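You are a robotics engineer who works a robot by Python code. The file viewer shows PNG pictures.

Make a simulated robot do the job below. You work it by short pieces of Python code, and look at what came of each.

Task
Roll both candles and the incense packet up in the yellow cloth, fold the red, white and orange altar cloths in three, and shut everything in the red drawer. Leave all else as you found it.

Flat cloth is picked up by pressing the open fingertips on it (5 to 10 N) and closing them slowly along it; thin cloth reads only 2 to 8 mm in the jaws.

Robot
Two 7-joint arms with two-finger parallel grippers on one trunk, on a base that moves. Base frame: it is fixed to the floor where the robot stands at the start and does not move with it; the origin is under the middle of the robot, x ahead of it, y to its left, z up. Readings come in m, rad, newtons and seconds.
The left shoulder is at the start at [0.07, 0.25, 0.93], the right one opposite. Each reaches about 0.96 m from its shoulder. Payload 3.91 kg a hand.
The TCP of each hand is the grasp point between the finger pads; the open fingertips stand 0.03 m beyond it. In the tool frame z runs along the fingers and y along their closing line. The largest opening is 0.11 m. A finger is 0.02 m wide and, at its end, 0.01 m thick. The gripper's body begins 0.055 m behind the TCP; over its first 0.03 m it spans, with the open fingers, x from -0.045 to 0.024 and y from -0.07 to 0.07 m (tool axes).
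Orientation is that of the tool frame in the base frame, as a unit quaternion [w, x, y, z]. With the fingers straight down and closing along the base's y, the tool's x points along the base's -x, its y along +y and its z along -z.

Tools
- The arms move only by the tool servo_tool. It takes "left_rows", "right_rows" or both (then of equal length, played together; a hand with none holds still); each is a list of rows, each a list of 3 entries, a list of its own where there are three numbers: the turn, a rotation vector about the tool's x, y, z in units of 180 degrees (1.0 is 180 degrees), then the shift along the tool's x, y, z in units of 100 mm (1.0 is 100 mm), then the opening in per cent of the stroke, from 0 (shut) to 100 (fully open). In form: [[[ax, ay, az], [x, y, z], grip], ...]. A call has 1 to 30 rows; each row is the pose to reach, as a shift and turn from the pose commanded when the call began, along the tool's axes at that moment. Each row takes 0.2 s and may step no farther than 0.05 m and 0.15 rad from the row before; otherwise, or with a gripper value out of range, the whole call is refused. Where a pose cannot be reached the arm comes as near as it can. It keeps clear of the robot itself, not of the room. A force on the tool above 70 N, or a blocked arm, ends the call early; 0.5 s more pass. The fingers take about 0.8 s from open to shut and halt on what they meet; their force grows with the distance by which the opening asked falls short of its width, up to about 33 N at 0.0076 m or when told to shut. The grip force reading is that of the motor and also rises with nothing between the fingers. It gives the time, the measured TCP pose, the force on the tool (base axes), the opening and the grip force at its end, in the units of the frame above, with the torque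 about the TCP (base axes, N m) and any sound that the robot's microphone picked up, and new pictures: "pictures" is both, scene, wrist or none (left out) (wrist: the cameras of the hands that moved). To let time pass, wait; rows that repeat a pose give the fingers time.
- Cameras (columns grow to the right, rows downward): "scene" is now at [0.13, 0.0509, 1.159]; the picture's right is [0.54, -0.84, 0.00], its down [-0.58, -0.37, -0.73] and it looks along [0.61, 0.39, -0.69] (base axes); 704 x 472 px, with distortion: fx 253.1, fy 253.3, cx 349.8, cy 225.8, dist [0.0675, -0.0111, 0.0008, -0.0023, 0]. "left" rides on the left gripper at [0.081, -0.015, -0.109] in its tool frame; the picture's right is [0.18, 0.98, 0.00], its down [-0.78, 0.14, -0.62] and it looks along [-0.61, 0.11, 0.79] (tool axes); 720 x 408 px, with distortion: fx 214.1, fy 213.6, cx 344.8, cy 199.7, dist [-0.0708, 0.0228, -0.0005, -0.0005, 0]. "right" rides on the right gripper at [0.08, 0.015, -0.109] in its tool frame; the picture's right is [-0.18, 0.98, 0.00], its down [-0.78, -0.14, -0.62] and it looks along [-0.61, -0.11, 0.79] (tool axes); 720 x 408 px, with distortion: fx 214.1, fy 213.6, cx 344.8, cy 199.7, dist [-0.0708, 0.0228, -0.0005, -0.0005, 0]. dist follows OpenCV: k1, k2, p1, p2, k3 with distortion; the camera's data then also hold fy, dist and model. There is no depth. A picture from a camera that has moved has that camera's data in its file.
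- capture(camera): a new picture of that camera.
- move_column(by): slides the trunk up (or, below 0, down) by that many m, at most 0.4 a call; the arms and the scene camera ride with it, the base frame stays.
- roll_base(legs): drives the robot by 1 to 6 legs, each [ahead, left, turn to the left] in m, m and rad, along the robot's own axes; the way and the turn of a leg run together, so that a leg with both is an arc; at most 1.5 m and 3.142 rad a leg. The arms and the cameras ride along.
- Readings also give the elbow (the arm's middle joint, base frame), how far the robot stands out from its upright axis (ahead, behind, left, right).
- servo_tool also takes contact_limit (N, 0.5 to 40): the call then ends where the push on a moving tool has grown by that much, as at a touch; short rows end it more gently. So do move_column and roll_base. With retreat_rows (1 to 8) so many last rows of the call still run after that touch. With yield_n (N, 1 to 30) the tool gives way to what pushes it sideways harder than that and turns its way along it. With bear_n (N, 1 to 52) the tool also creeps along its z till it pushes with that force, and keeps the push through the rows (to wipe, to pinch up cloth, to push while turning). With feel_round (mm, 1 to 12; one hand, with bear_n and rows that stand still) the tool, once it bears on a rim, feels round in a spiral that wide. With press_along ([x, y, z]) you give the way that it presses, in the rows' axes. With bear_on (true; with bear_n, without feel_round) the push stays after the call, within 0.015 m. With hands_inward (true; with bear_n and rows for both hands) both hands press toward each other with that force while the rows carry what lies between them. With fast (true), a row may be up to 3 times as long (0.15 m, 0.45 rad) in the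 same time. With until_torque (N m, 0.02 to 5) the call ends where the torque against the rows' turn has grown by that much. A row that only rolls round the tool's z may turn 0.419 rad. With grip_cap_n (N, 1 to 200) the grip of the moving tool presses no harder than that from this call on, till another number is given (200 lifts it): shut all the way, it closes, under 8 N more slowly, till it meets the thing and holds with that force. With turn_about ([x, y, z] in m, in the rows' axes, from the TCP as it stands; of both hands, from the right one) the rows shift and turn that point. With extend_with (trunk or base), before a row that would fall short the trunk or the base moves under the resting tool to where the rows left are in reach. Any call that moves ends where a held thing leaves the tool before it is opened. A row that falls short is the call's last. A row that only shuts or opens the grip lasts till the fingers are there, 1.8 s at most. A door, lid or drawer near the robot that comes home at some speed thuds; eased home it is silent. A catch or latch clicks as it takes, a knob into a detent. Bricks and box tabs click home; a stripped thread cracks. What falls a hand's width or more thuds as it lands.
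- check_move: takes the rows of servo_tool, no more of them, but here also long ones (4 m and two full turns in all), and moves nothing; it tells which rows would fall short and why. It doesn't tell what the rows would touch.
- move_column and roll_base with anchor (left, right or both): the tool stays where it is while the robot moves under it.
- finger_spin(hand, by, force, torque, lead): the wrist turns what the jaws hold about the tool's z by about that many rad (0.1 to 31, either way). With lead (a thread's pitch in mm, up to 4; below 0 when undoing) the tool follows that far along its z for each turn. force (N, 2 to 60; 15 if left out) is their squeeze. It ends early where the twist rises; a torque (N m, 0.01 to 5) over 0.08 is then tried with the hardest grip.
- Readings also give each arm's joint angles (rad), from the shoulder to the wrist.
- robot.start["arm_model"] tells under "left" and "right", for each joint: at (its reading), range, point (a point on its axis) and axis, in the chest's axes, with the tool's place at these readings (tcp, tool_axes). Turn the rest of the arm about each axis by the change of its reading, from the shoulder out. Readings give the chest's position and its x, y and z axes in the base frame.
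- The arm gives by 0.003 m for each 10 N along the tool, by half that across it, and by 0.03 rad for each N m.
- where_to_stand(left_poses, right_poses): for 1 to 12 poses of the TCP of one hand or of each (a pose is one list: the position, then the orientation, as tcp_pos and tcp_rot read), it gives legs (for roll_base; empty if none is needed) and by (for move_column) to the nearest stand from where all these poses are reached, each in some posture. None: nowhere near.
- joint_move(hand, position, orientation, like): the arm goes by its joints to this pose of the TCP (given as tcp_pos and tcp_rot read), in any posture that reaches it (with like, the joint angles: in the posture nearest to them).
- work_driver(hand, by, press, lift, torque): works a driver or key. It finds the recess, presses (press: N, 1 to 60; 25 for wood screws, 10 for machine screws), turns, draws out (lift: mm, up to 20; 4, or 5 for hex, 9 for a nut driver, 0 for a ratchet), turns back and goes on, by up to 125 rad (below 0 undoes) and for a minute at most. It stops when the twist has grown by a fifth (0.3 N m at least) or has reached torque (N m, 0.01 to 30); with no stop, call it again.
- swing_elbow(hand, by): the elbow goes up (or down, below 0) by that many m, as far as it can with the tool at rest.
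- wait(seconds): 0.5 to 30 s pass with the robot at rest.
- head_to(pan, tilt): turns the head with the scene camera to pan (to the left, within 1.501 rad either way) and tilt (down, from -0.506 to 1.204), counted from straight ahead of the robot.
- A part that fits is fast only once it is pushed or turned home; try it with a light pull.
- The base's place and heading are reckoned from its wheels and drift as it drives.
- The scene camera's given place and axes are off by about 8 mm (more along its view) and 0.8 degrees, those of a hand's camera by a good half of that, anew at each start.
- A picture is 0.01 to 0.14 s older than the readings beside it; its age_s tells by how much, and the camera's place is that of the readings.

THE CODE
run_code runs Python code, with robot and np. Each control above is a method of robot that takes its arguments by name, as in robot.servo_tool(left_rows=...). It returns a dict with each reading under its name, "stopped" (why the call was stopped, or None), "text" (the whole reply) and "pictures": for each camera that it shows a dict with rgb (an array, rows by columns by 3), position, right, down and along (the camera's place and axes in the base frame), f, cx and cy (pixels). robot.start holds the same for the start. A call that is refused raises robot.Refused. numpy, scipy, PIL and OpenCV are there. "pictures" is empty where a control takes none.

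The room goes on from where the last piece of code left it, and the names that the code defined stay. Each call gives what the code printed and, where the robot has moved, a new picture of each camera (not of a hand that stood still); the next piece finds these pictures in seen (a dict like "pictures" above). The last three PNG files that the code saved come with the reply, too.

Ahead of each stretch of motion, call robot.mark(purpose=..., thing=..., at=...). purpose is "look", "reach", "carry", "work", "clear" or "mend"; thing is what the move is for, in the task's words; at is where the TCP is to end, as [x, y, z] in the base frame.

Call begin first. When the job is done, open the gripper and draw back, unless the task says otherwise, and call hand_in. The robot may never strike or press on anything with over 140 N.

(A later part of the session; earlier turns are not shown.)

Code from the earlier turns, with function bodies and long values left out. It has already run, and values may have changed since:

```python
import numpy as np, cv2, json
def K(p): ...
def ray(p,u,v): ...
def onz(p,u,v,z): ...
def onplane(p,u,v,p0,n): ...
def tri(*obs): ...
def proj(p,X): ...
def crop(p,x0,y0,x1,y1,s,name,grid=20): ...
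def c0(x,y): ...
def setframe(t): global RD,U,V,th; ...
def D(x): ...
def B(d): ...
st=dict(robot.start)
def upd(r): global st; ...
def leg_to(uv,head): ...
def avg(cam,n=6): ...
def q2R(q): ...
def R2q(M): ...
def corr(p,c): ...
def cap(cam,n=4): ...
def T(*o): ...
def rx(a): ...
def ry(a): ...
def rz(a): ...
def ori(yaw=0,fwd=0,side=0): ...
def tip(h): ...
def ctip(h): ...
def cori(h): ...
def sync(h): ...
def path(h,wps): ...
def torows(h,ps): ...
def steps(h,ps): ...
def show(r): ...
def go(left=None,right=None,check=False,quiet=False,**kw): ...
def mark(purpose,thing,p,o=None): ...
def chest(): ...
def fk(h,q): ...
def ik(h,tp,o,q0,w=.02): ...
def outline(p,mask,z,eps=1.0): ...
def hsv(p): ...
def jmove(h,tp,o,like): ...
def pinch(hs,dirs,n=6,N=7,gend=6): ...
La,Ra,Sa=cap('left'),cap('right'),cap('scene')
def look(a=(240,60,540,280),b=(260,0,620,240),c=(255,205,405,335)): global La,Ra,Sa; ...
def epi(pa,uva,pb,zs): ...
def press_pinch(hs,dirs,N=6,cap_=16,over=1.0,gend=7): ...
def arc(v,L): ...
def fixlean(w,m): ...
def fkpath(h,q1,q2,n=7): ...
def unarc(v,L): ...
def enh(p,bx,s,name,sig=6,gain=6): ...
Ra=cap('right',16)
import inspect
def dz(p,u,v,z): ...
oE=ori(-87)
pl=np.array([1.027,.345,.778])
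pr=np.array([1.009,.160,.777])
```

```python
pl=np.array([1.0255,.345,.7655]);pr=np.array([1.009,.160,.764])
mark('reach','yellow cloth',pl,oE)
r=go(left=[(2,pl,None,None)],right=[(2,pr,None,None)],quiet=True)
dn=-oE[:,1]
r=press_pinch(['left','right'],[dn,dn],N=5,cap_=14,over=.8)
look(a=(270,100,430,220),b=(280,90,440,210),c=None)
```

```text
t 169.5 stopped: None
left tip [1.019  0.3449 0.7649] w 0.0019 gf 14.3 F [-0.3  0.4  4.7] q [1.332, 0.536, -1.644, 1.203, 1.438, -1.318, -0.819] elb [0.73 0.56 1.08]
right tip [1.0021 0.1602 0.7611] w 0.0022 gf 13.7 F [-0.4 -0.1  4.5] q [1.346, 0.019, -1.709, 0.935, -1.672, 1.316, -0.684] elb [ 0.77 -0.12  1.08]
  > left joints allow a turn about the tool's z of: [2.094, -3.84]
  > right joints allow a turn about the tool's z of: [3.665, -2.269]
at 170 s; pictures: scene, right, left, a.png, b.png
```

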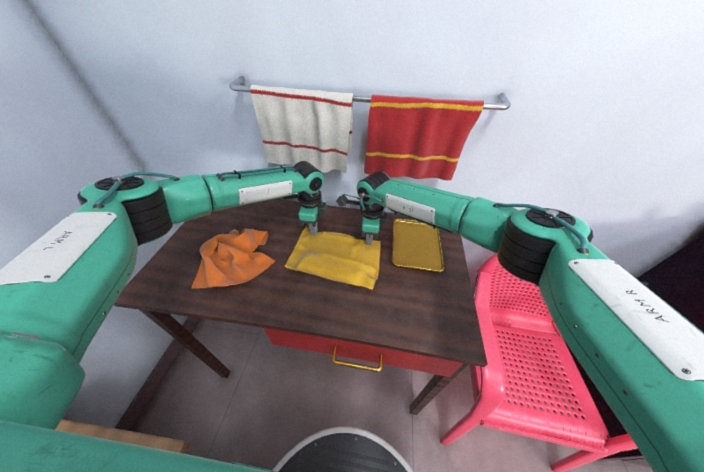

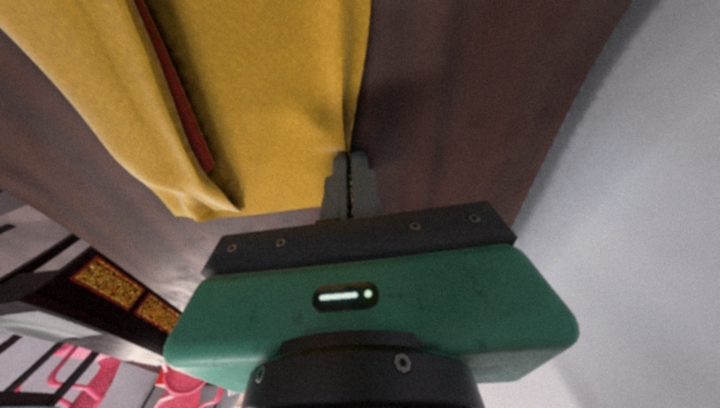

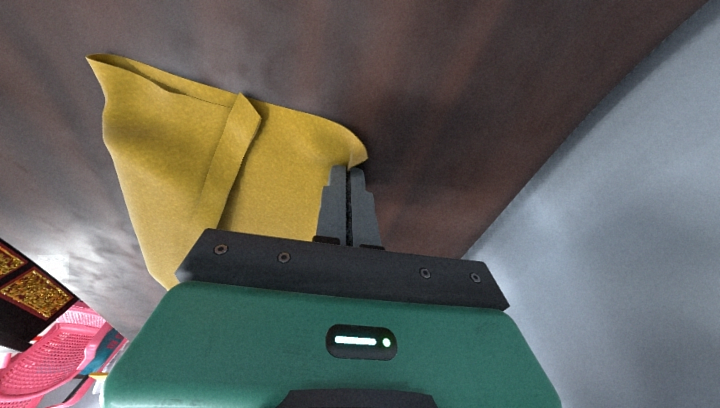

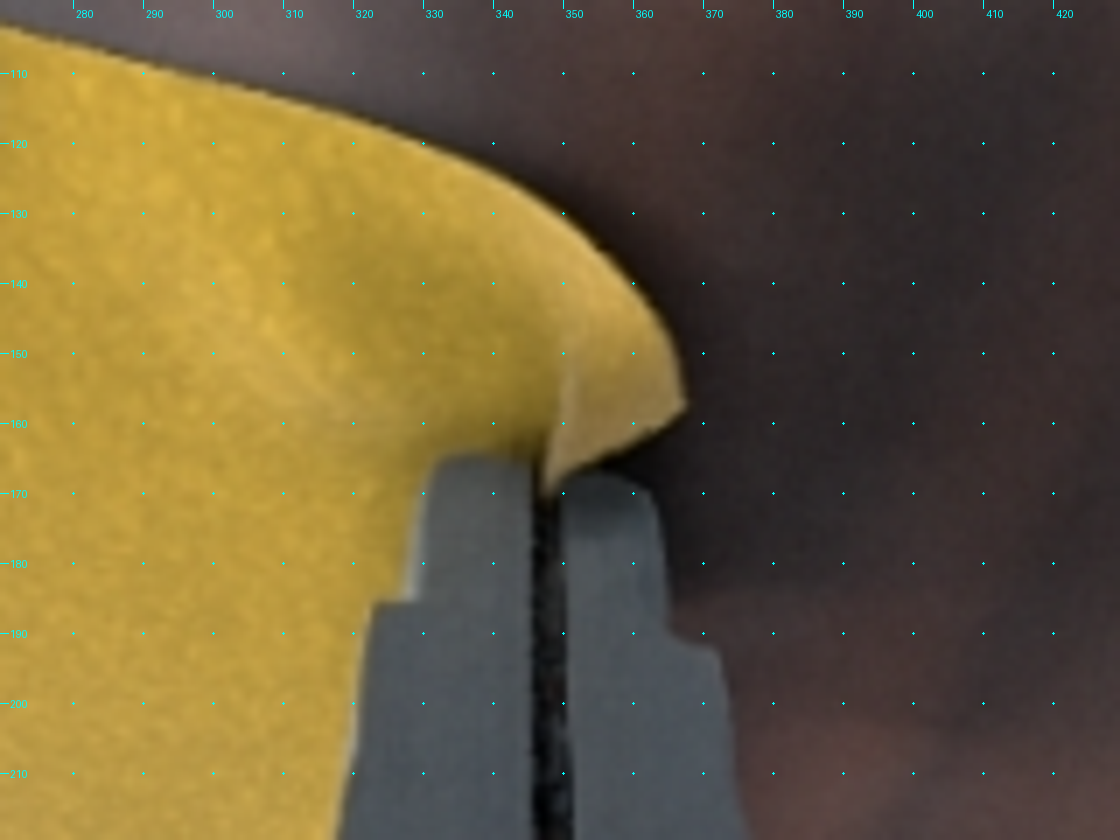

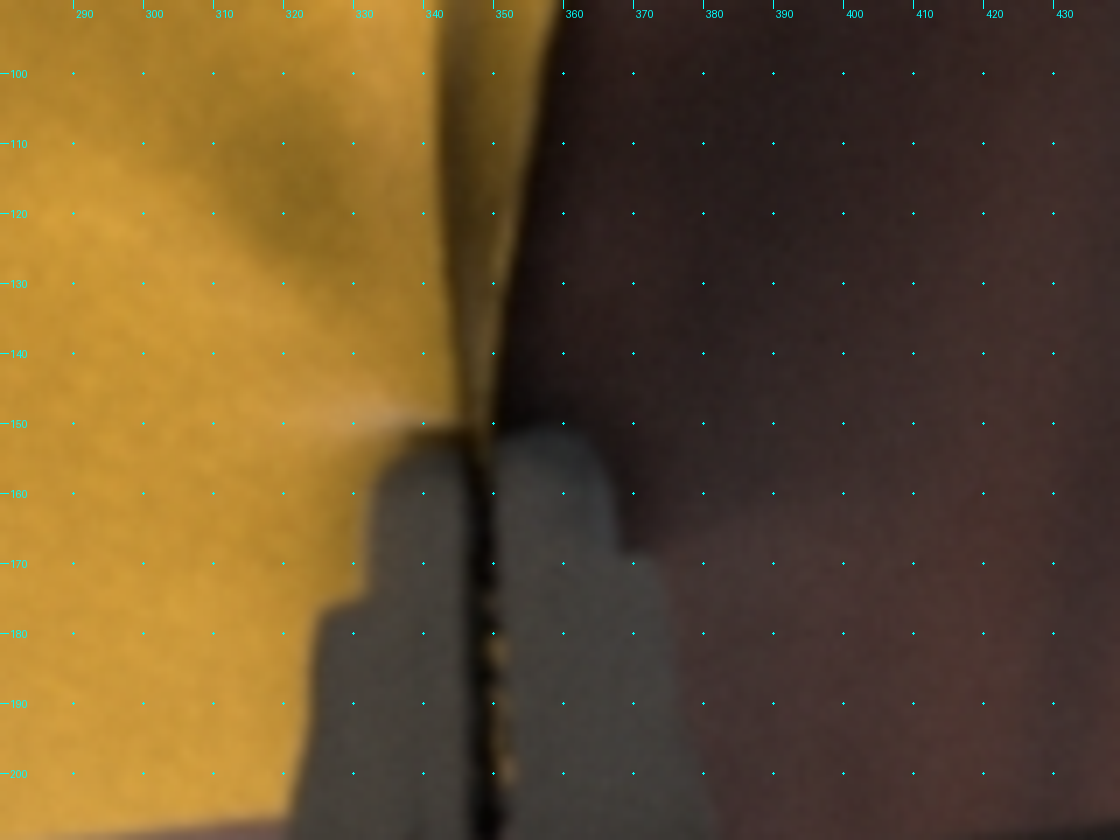

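```python
WL=[(3,[1.006,.345,.805],ori(-87,2),0),(6,[.965,.345,.845],ori(-88,10),0),(9,[.912,.345,.858],ori(-88,21),0),(12,[.852,.344,.838],ori(-89,33),0),(16,[.808,.343,.800],ori(-90,46),0)]
WR=[(3,[.990,.160,.803],ori(-87,2),0),(6,[.948,.160,.846],ori(-88,10),0),(9,[.894,.160,.864],ori(-88,21),0),(12,[.835,.160,.843],ori(-89,33),0),(16,[.796,.160,.799],ori(-90,46),0)]
go(left=WL,right=WR,check=True)
```

```text
left steps 0.025 0.07
right steps 0.025 0.07
every row is in reach
at 170 s; pictures: scene
```

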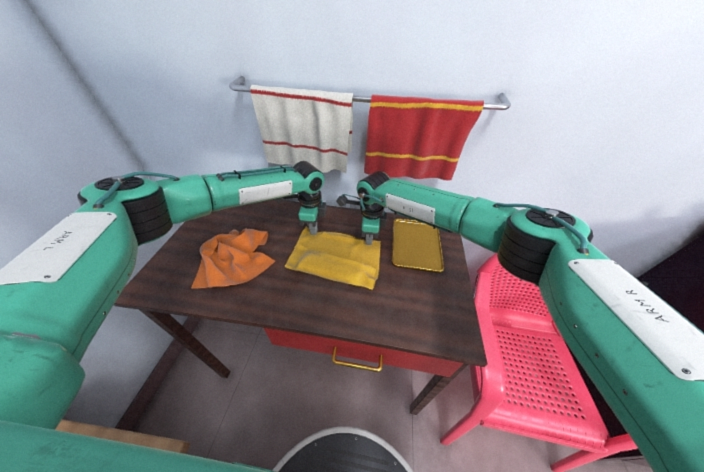

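```python
mark('work','yellow cloth',WL[-1][1],WL[-1][2])
r=go(left=WL,right=WR)
look(a=(260,40,560,280),b=(260,0,560,240),c=(270,225,400,320))
```

```text
t 173.2 stopped: None
left tip [0.8072 0.3433 0.7975] w 0.0019 gf 14.1 F [-0.  -0.8  0.6] q [1.107, 0.986, -1.827, 2.328, 0.091, -1.319, 0.122] elb [0.59 0.69 1.06]
right tip [0.7951 0.1591 0.7972] w 0.0022 gf 13.8 F [-0.1  0.   0. ] q [1.393, 0.11, -2.061, 2.032, -2.681, 1.627, 0.572] elb [ 0.77 -0.16  1.09]
  > left joints allow a turn about the tool's z of: [3.665, -4.538]
  > right joints allow a turn about the tool's z of: [2.618, -2.269]
at 173 s; pictures: scene, right, left, a.png, b.png, c.png
```

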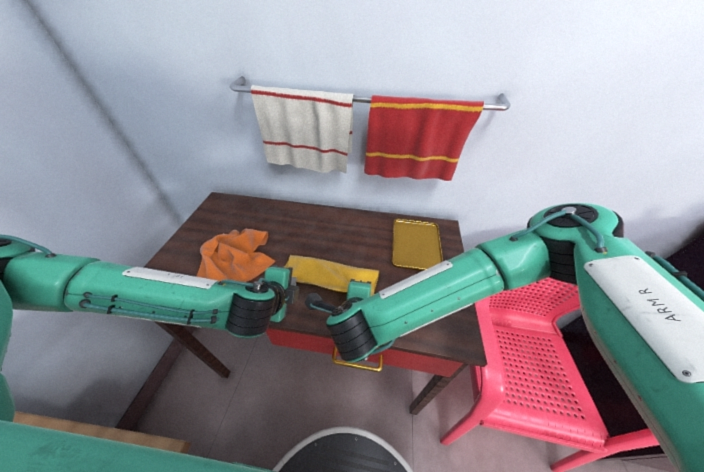

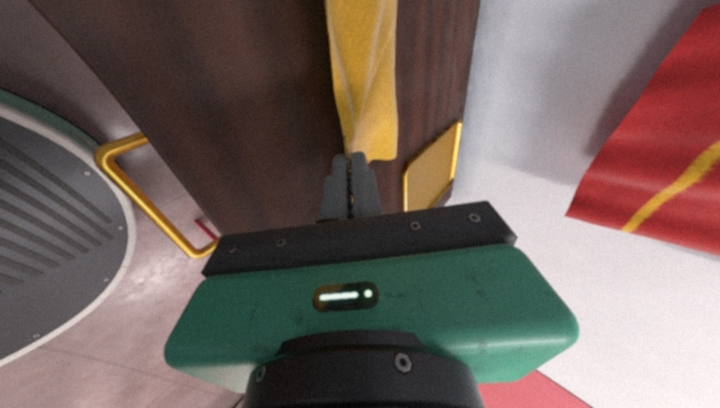

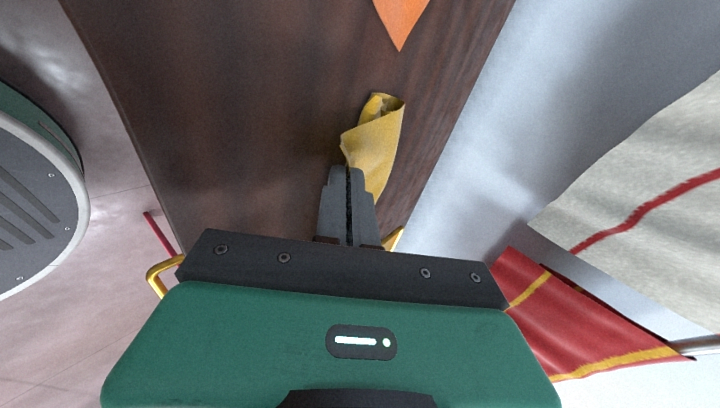

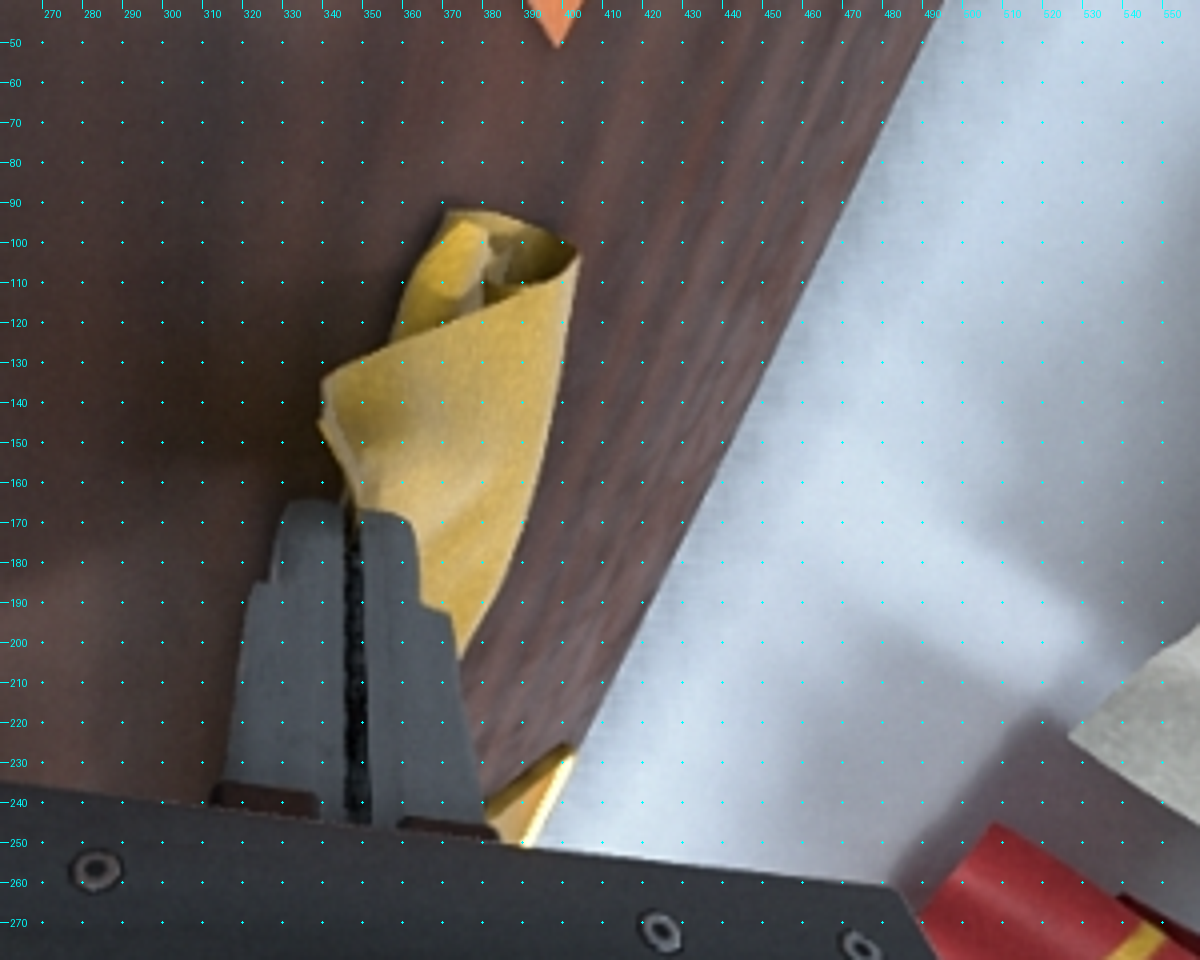

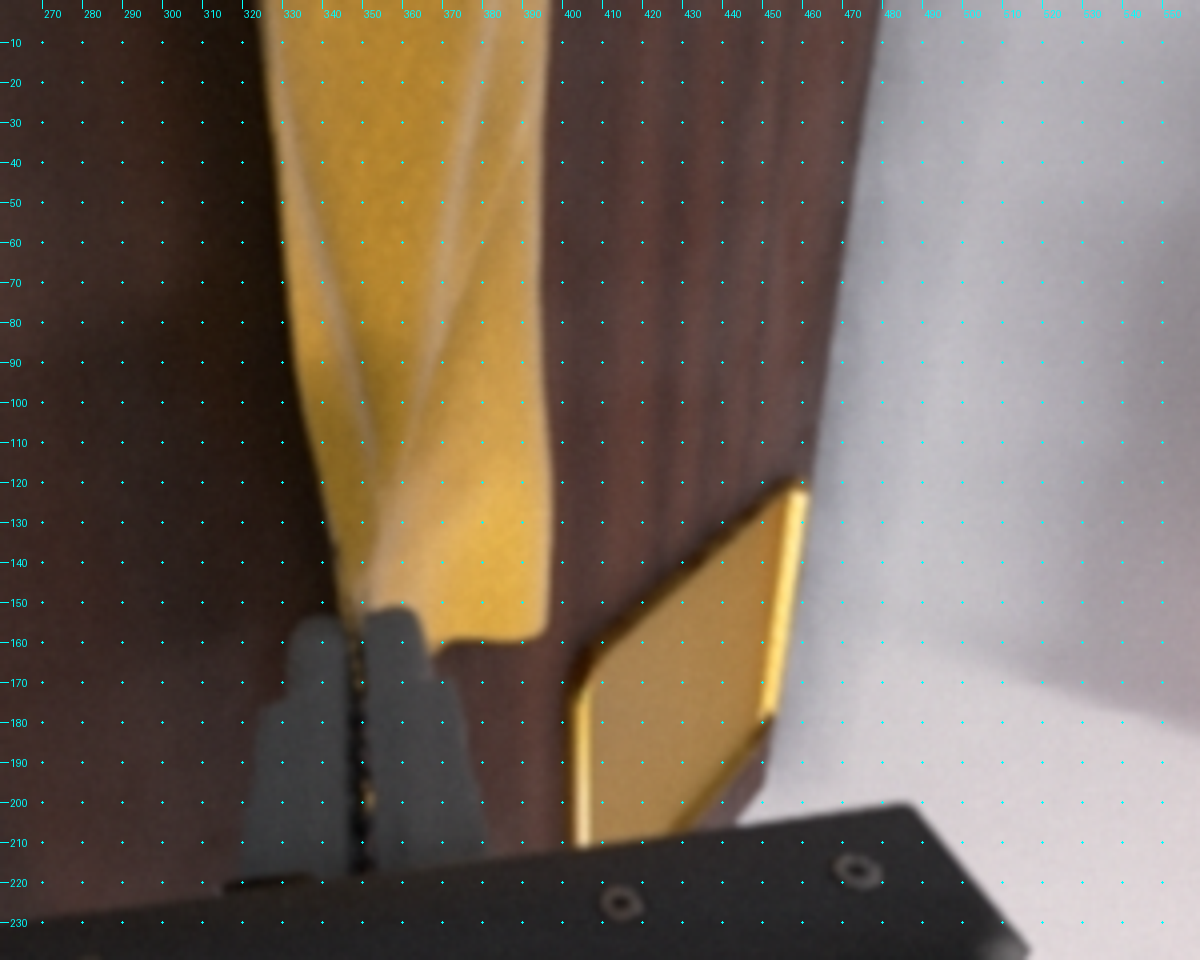

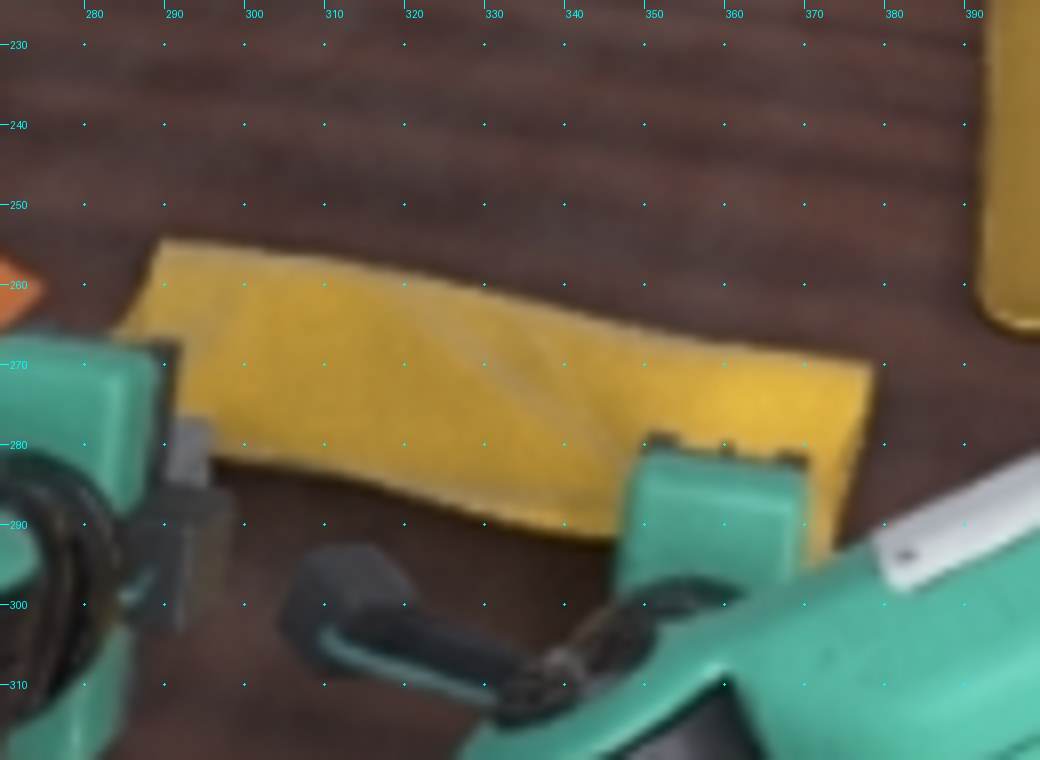

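```python
print('far silhouette scene',[dz(Sa,*a,.783) for a in [(290,254.5),(305,256),(320,259),(335,262),(350,266),(365,268.5),(378,270.5)]])
print('L near fold bottom',dz(La,371,93,.763),'far',dz(La,404,103,.78),dz(La,398,101,.762), 'inner',dz(La,378,95,.775),dz(La,360,115,.772))
print('tri far L corner',T((La,404,103),(Sa,290,254.5)))
print('tri far R corner',T((Ra,396,157),(Sa,378.3,270.5)))
print('R far',[dz(Ra,*a,.783) for a in [(396,150),(396,110),(394,70),(395,30),(396,2)]])
print('L far',[dz(La,*a,.783) for a in [(401,130),(396,150),(390,172),(384,188)]])
crop(La,330,80,420,170,12,'a.png',10)
```

```text
far silhouette scene [array([0.8985, 0.3842, 0.783 ]), array([0.9003, 0.3387, 0.783 ]), array([0.8969, 0.2922, 0.783 ]), array([0.8936, 0.2463, 0.783 ]), array([0.887 , 0.2007, 0.783 ]), array([0.8857, 0.1569, 0.783 ]), array([0.8852, 0.1195, 0.783 ])]
L near fold bottom [0.8658 0.3912 0.763 ] far [0.8983 0.3867 0.78  ] [0.9182 0.3826 0.762 ] inner [0.8596 0.3929 0.775 ] [0.8453 0.3763 0.772 ]
tri far L corner (array([0.9018, 0.386 , 0.7782]), [0.0001, 0.0001])
tri far R corner (array([0.8815, 0.1167, 0.7833]), [0.0036, 0.0036])
R far [array([0.8777, 0.1243, 0.783 ]), array([0.8809, 0.167 , 0.783 ]), array([0.8806, 0.203 , 0.783 ]), array([0.8848, 0.2325, 0.783 ]), array([0.8878, 0.2506, 0.783 ])]
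L far [array([0.9046, 0.3601, 0.783 ]), array([0.9088, 0.3364, 0.783 ]), array([0.913 , 0.3065, 0.783 ]), array([0.9121, 0.283 , 0.783 ])]
at 173 s; pictures: a.png
```

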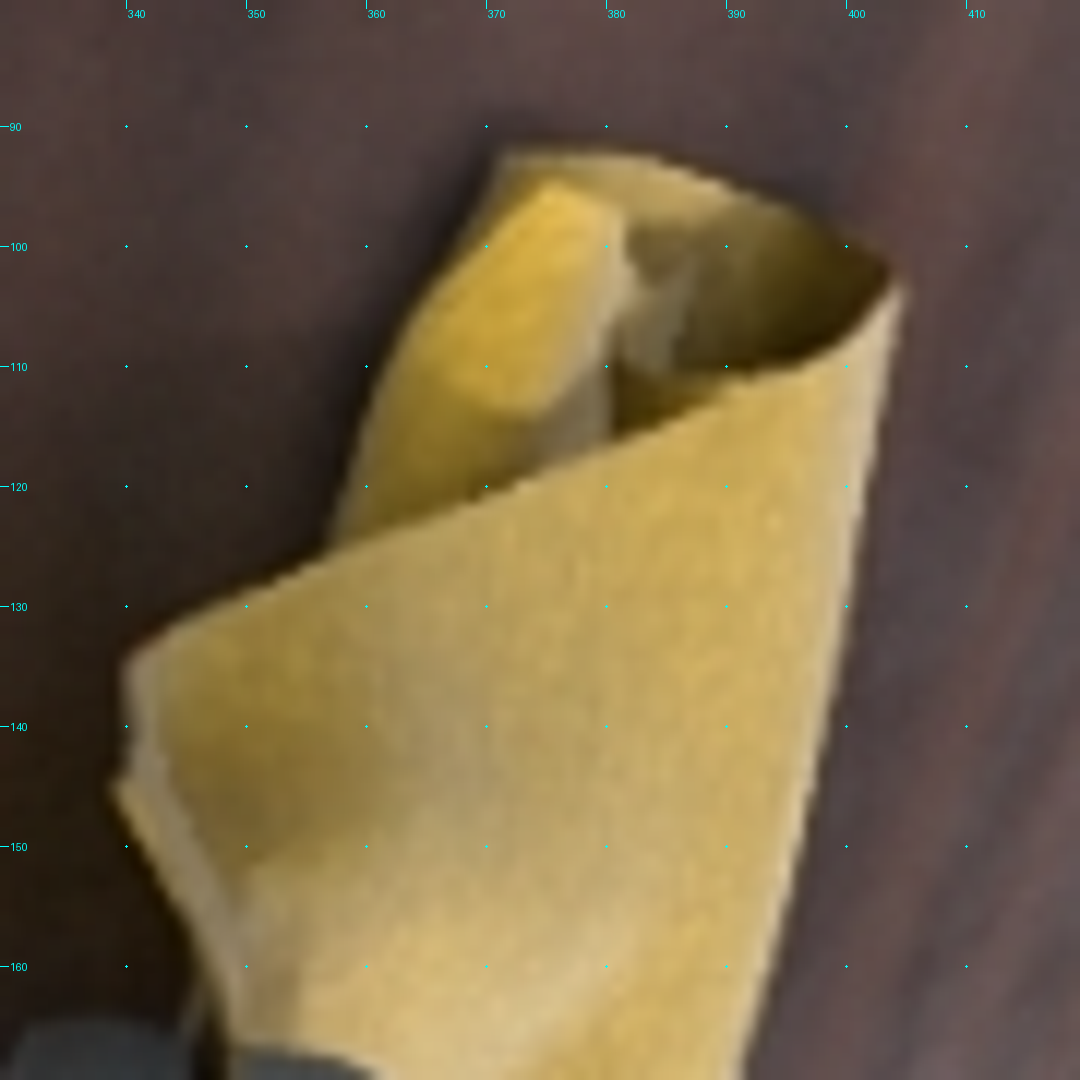

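```python
o46=ori(-90,44)
WL=[(3,[.783,.343,.790],o46,0)];WR=[(3,[.777,.160,.789],o46,0)]
go(left=WL,right=WR,check=True)
zt=o46[:,2];yt=o46[:,1];print(zt,yt)
```

```text
left steps 0.013 0.012
right steps 0.01 0.012
every row is in reach
[ 0.6947  0.     -0.7193] [0.7193 0.     0.6947]
at 173 s; pictures: scene
```

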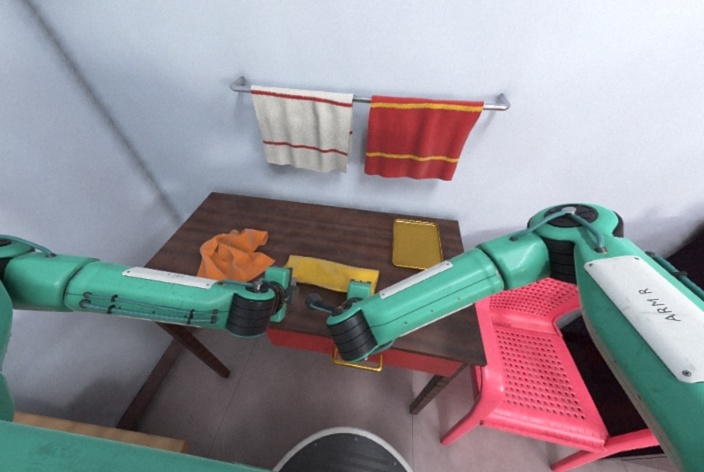

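```python
def rel(p): 
    p=np.array(p);return [(3,p,o46,0),(4,p,None,0),(7,p+yt*.007,None,17),(10,p+yt*.010-zt*.024,ori(-90,40),22)]
WL=rel([.783,.343,.790]);WR=rel([.777,.160,.789])
go(left=WL,right=WR,check=True)
mark('work','yellow cloth',WL[0][1],o46)
r=go(left=WL[:2],right=WR[:2],quiet=True)
mark('clear','yellow cloth',WL[-1][1],o46)
sh=lambda W,k:[(w[0]-k,)+tuple(w[1:]) for w in W]
r=go(left=sh(WL[2:],4),right=sh(WR[2:],4))
look(a=(280,40,480,220),b=(260,0,500,200),c=(270,235,400,330))
```

```text
left steps 0.013 0.023
right steps 0.011 0.023
every row is in reach
t 175.8 stopped: None
left tip [0.7728 0.3436 0.8112] w 0.0207 gf 0.1 F [ 0.2 -0.7  0.6] q [1.145, 1.016, -1.824, 2.423, 0.229, -1.374, 0.091] elb [0.59 0.7  1.07]
right tip [0.7674 0.1593 0.8123] w 0.0215 gf 0.0 F [-0.1 -0.4  0.1] q [1.41, 0.12, -1.997, 2.096, -2.548, 1.641, 0.559] elb [ 0.77 -0.16  1.1 ]
  > left joints allow a turn about the tool's z of: [3.491, -4.538]
  > right joints allow a turn about the tool's z of: [2.793, -2.618]
at 176 s; pictures: scene, right, left, a.png, b.png, c.png
```

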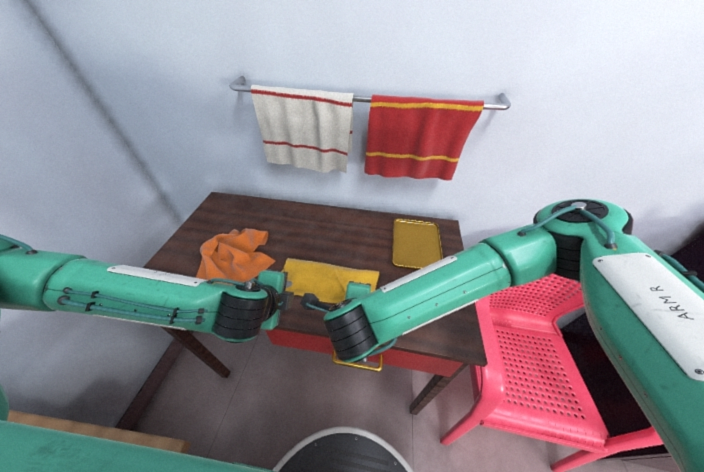

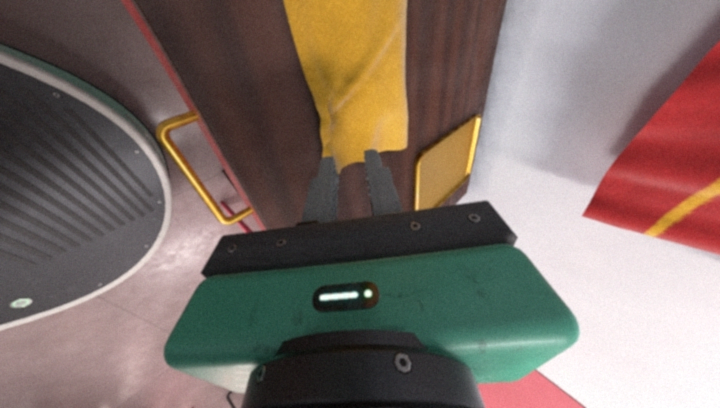

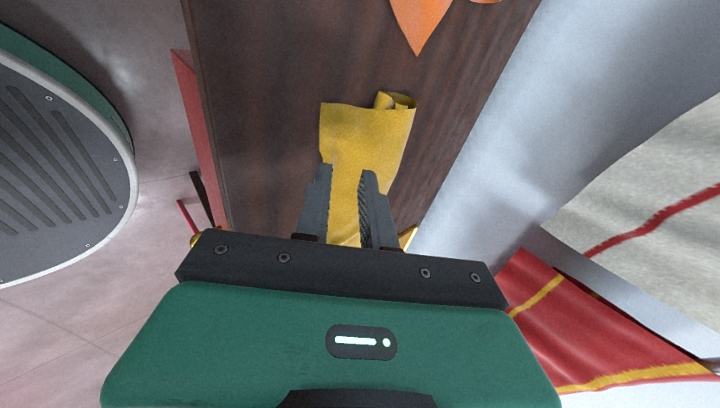

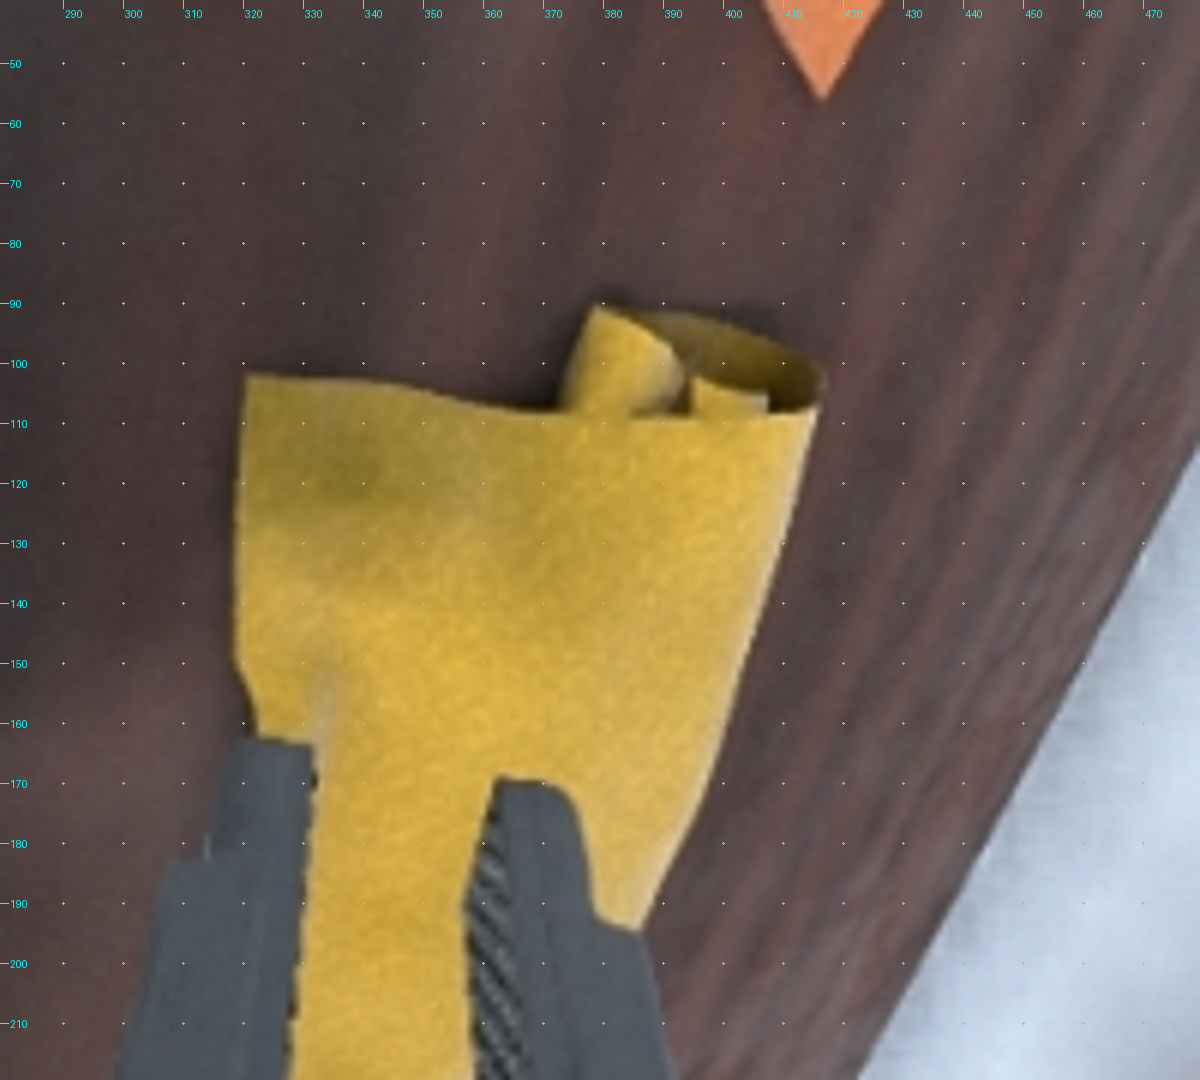

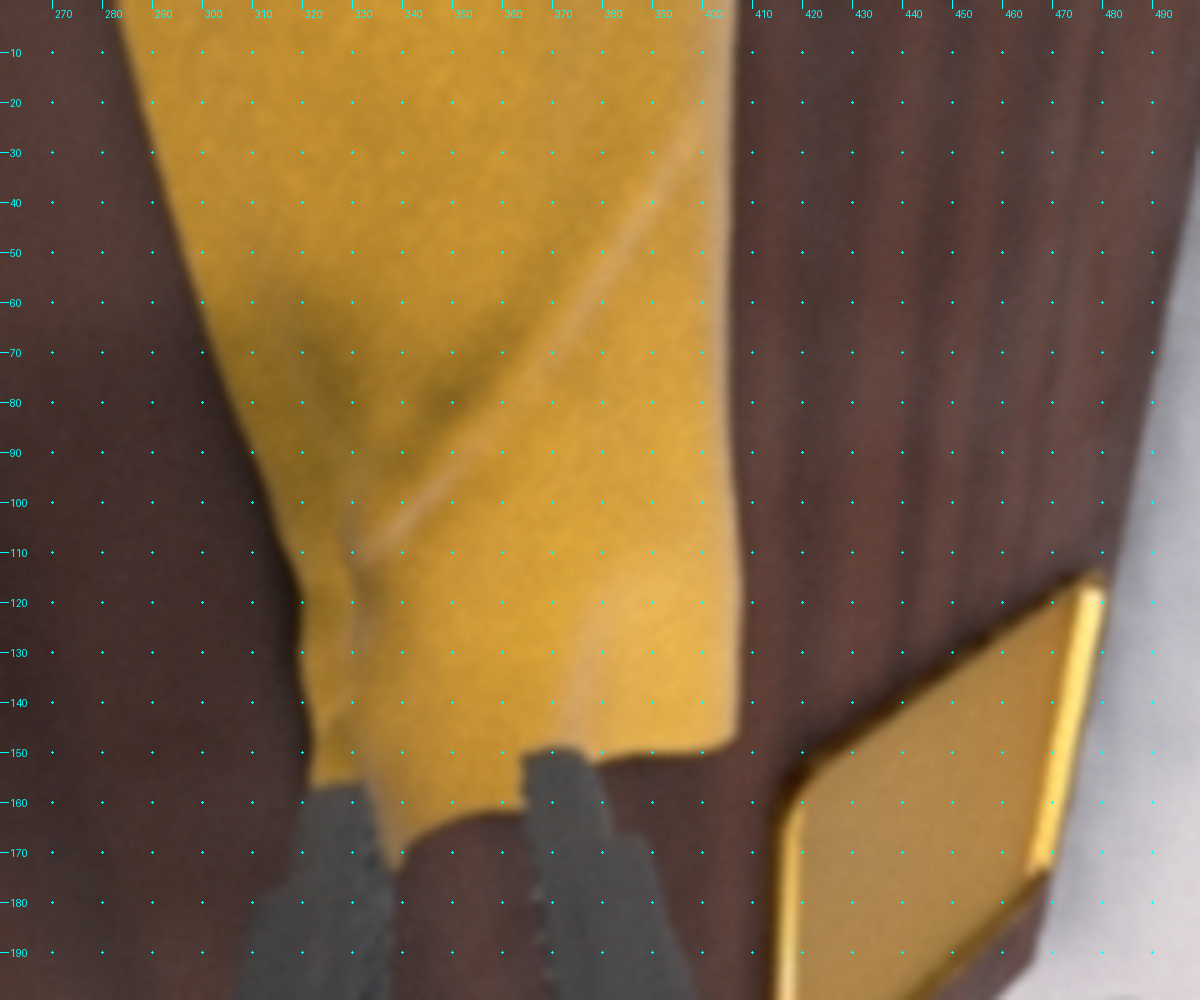

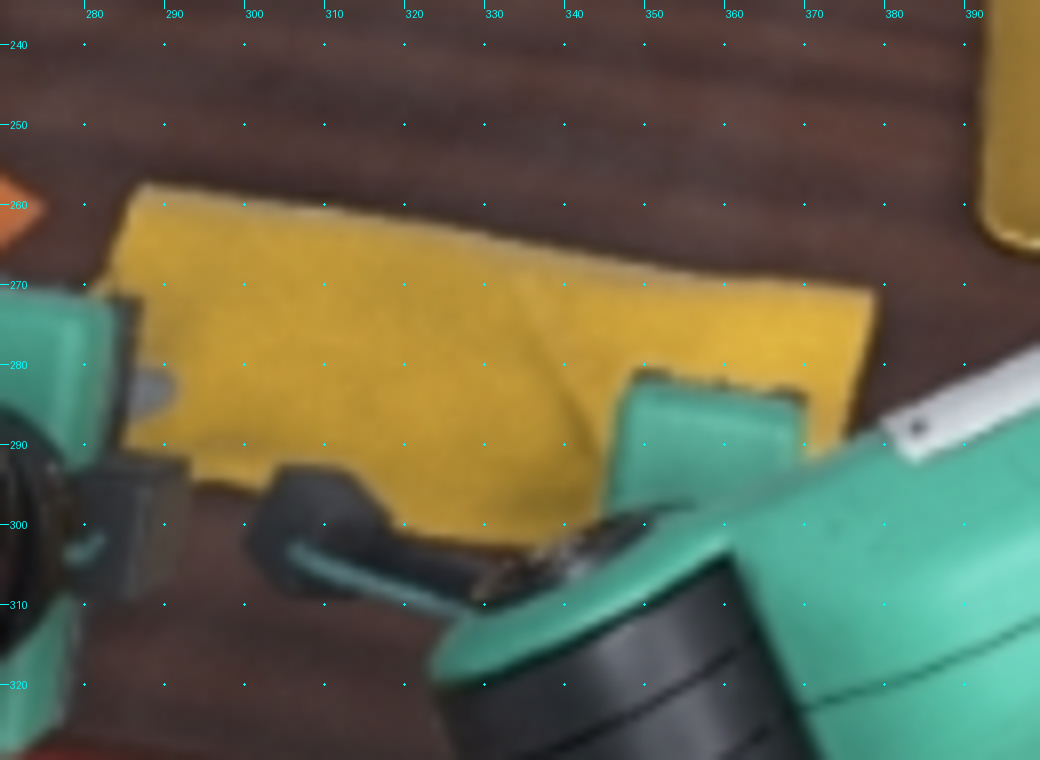

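```python
print('far silhouette scene',[dz(Sa,*a,.781) for a in [(287,257.3),(305,260),(320,262),(335,265),(350,268),(365,269.5),(378,271)]])
print('tail',[dz(Sa,*a,.762) for a in [(295,294.5),(320,301),(335,303)]],[dz(La,*a,.762) for a in [(320,102),(319,150)]],[dz(Ra,*a,.762) for a in [(283,2),(300,62),(319,120)]])
pl=np.array([.853,.2575,.812]);pr=np.array([.80,-.04,.93])
WL=[(3,[.785,.335,.83],ori(-90,28),40),(8,pl,ori(-88),76)]
WR=[(2,[.772,.135,.84],ori(-90,35),None),(8,pr,ori(-90,25),None)]
go(left=WL,right=WR,check=True)
```

```text
far silhouette scene [array([0.8875, 0.39  , 0.781 ]), array([0.8866, 0.3351, 0.781 ]), array([0.8868, 0.29  , 0.781 ]), array([0.8837, 0.2446, 0.781 ]), array([0.8806, 0.1999, 0.781 ]), array([0.8828, 0.1567, 0.781 ]), array([0.884 , 0.1195, 0.781 ])]
tail [array([0.7848, 0.3351, 0.762 ]), array([0.7771, 0.2639, 0.762 ]), array([0.778 , 0.2234, 0.762 ])] [array([0.781 , 0.3818, 0.762 ]), array([0.7856, 0.3389, 0.762 ])] [array([0.7733, 0.2621, 0.762 ]), array([0.7741, 0.2257, 0.762 ]), array([0.7776, 0.1785, 0.762 ])]
left steps 0.031 0.098
right steps 0.045 0.044
every row is in reach
at 176 s; pictures: scene
```

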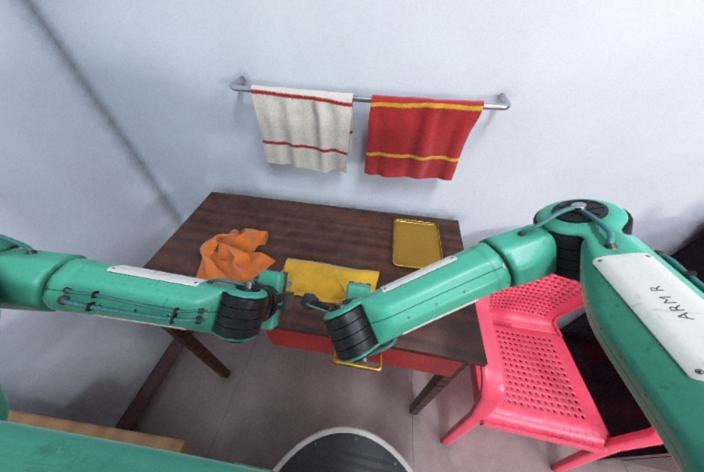

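```python
mark('reach','yellow cloth roll',pl,ori(-88))
r=go(left=WL,right=WR)
look(a=(220,0,480,260),b=(250,0,550,200),c=(270,235,400,330))
```

```text
t 178.4 stopped: None
left tip [0.8519 0.2583 0.8085] w 0.0759 gf 0.0 F [-0.   0.2  0.3] q [1.337, 0.651, -1.644, 1.845, 1.325, -1.414, -0.311] elb [0.71 0.6  1.09]
right tip [ 0.8008 -0.0404  0.9288] w 0.0215 gf 0.1 F [-0.2 -0.   0.3] q [1.707, 0.794, -1.852, 2.342, -2.077, 1.375, 0.051] elb [ 0.67 -0.4   1.2 ]
  > left joints allow a turn about the tool's z of: [2.618, -3.665]
  > right joints allow a turn about the tool's z of: [3.142, -3.316]
at 178 s; pictures: scene, right, left, a.png, b.png, c.png
```

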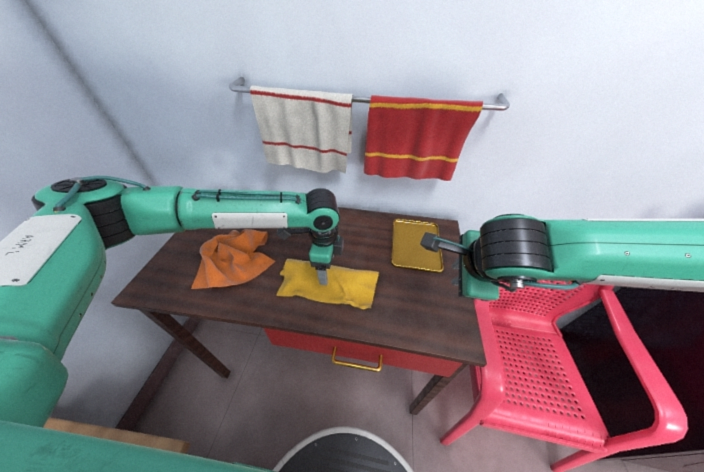

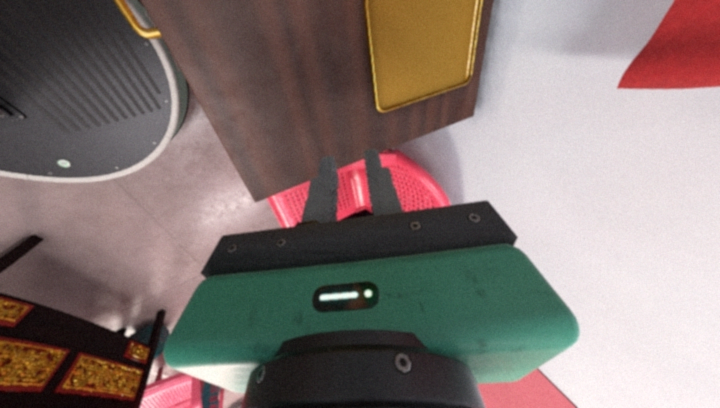

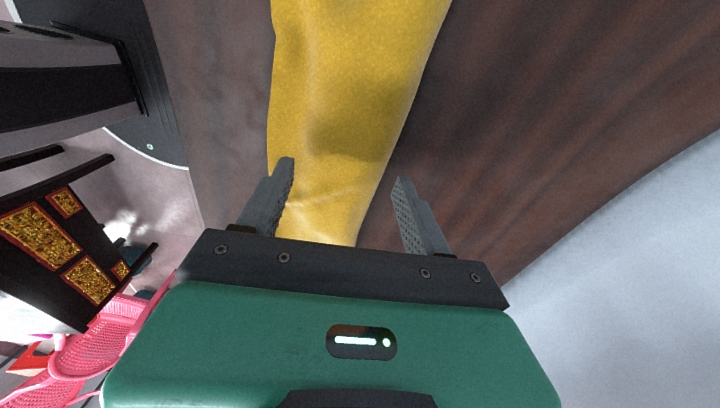

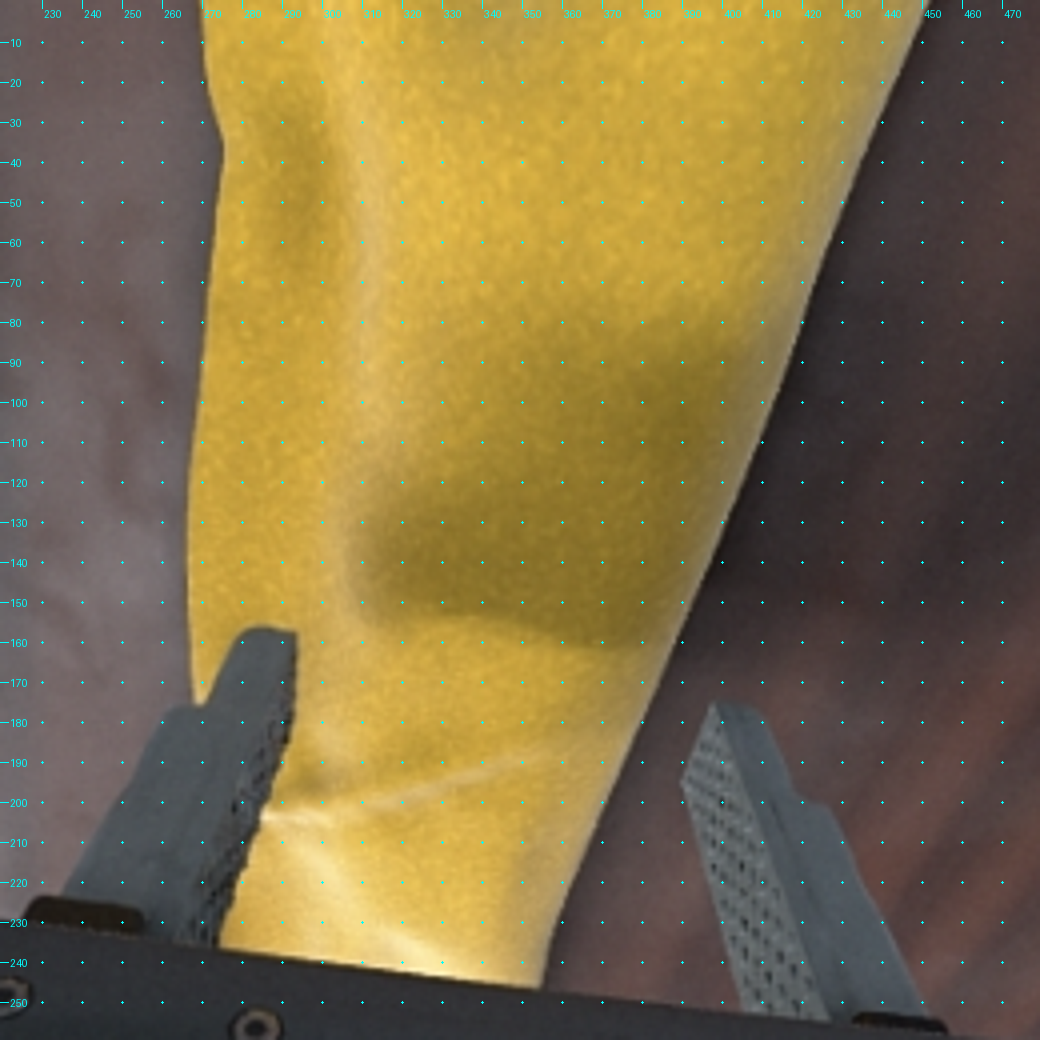

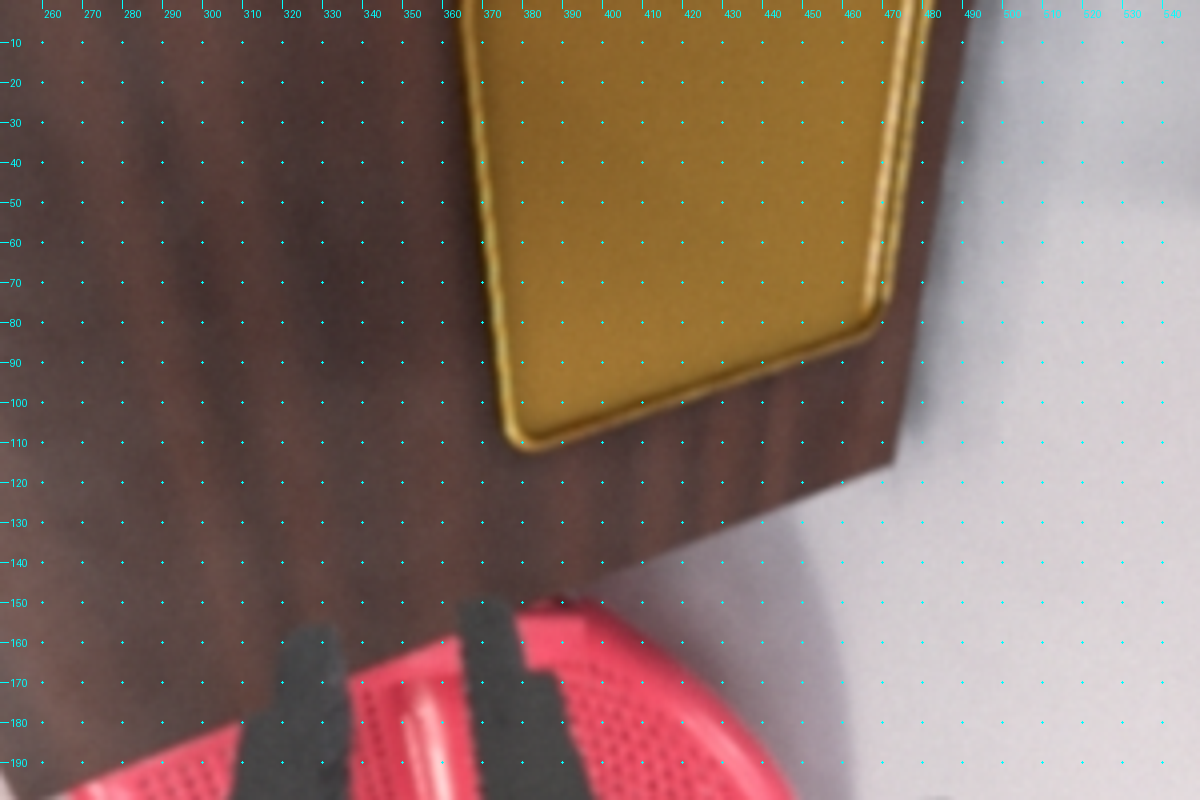

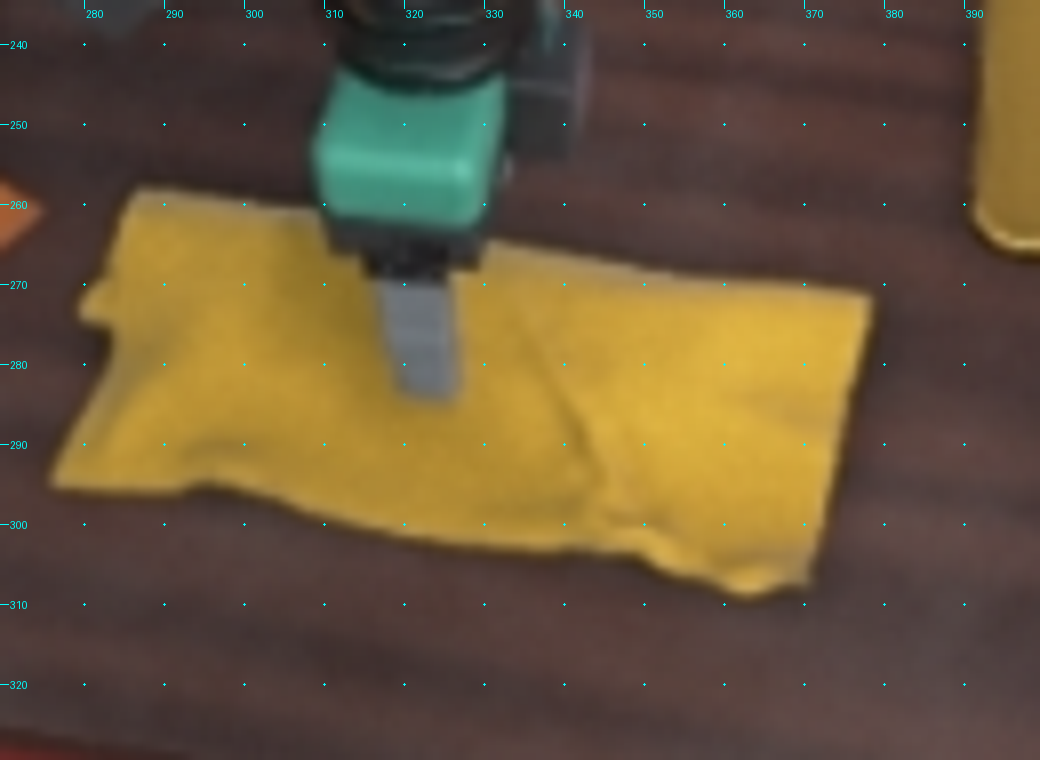

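```python
print('far',[dz(La,*a,.776) for a in [(451,0),(430,50),(413,100),(393,150),(373,195),(357,236)]])
print('tail',[dz(La,*a,.762) for a in [(270,0),(272,70),(267,120),(268,170)]])
print('sheen',[dz(La,*a,.775) for a in [(303,15),(310,60),(310,100),(303,150),(300,185)]])
print('fingers',[dz(La,*a,tip('left')[2]) for a in [(293.5,157.5),(398,175)]])
enh(La,(250,0,460,250),4,'a.png',sig=10,gain=6)
```

```text
far [array([0.8944, 0.3738, 0.776 ]), array([0.8929, 0.3474, 0.776 ]), array([0.8939, 0.3148, 0.776 ]), array([0.8928, 0.2729, 0.776 ]), array([0.8897, 0.223 , 0.776 ]), array([0.8887, 0.1622, 0.776 ])]
tail [array([0.7839, 0.3515, 0.762 ]), array([0.7861, 0.3107, 0.762 ]), array([0.7826, 0.2713, 0.762 ]), array([0.7836, 0.2213, 0.762 ])]
sheen [array([0.8078, 0.3476, 0.775 ]), array([0.8151, 0.3241, 0.775 ]), array([0.8183, 0.298 , 0.775 ]), array([0.8172, 0.2561, 0.775 ]), array([0.8178, 0.2191, 0.775 ])]
fingers [array([0.8148, 0.2654, 0.8085]), array([0.8925, 0.2673, 0.8085])]
at 178 s; pictures: a.png
```

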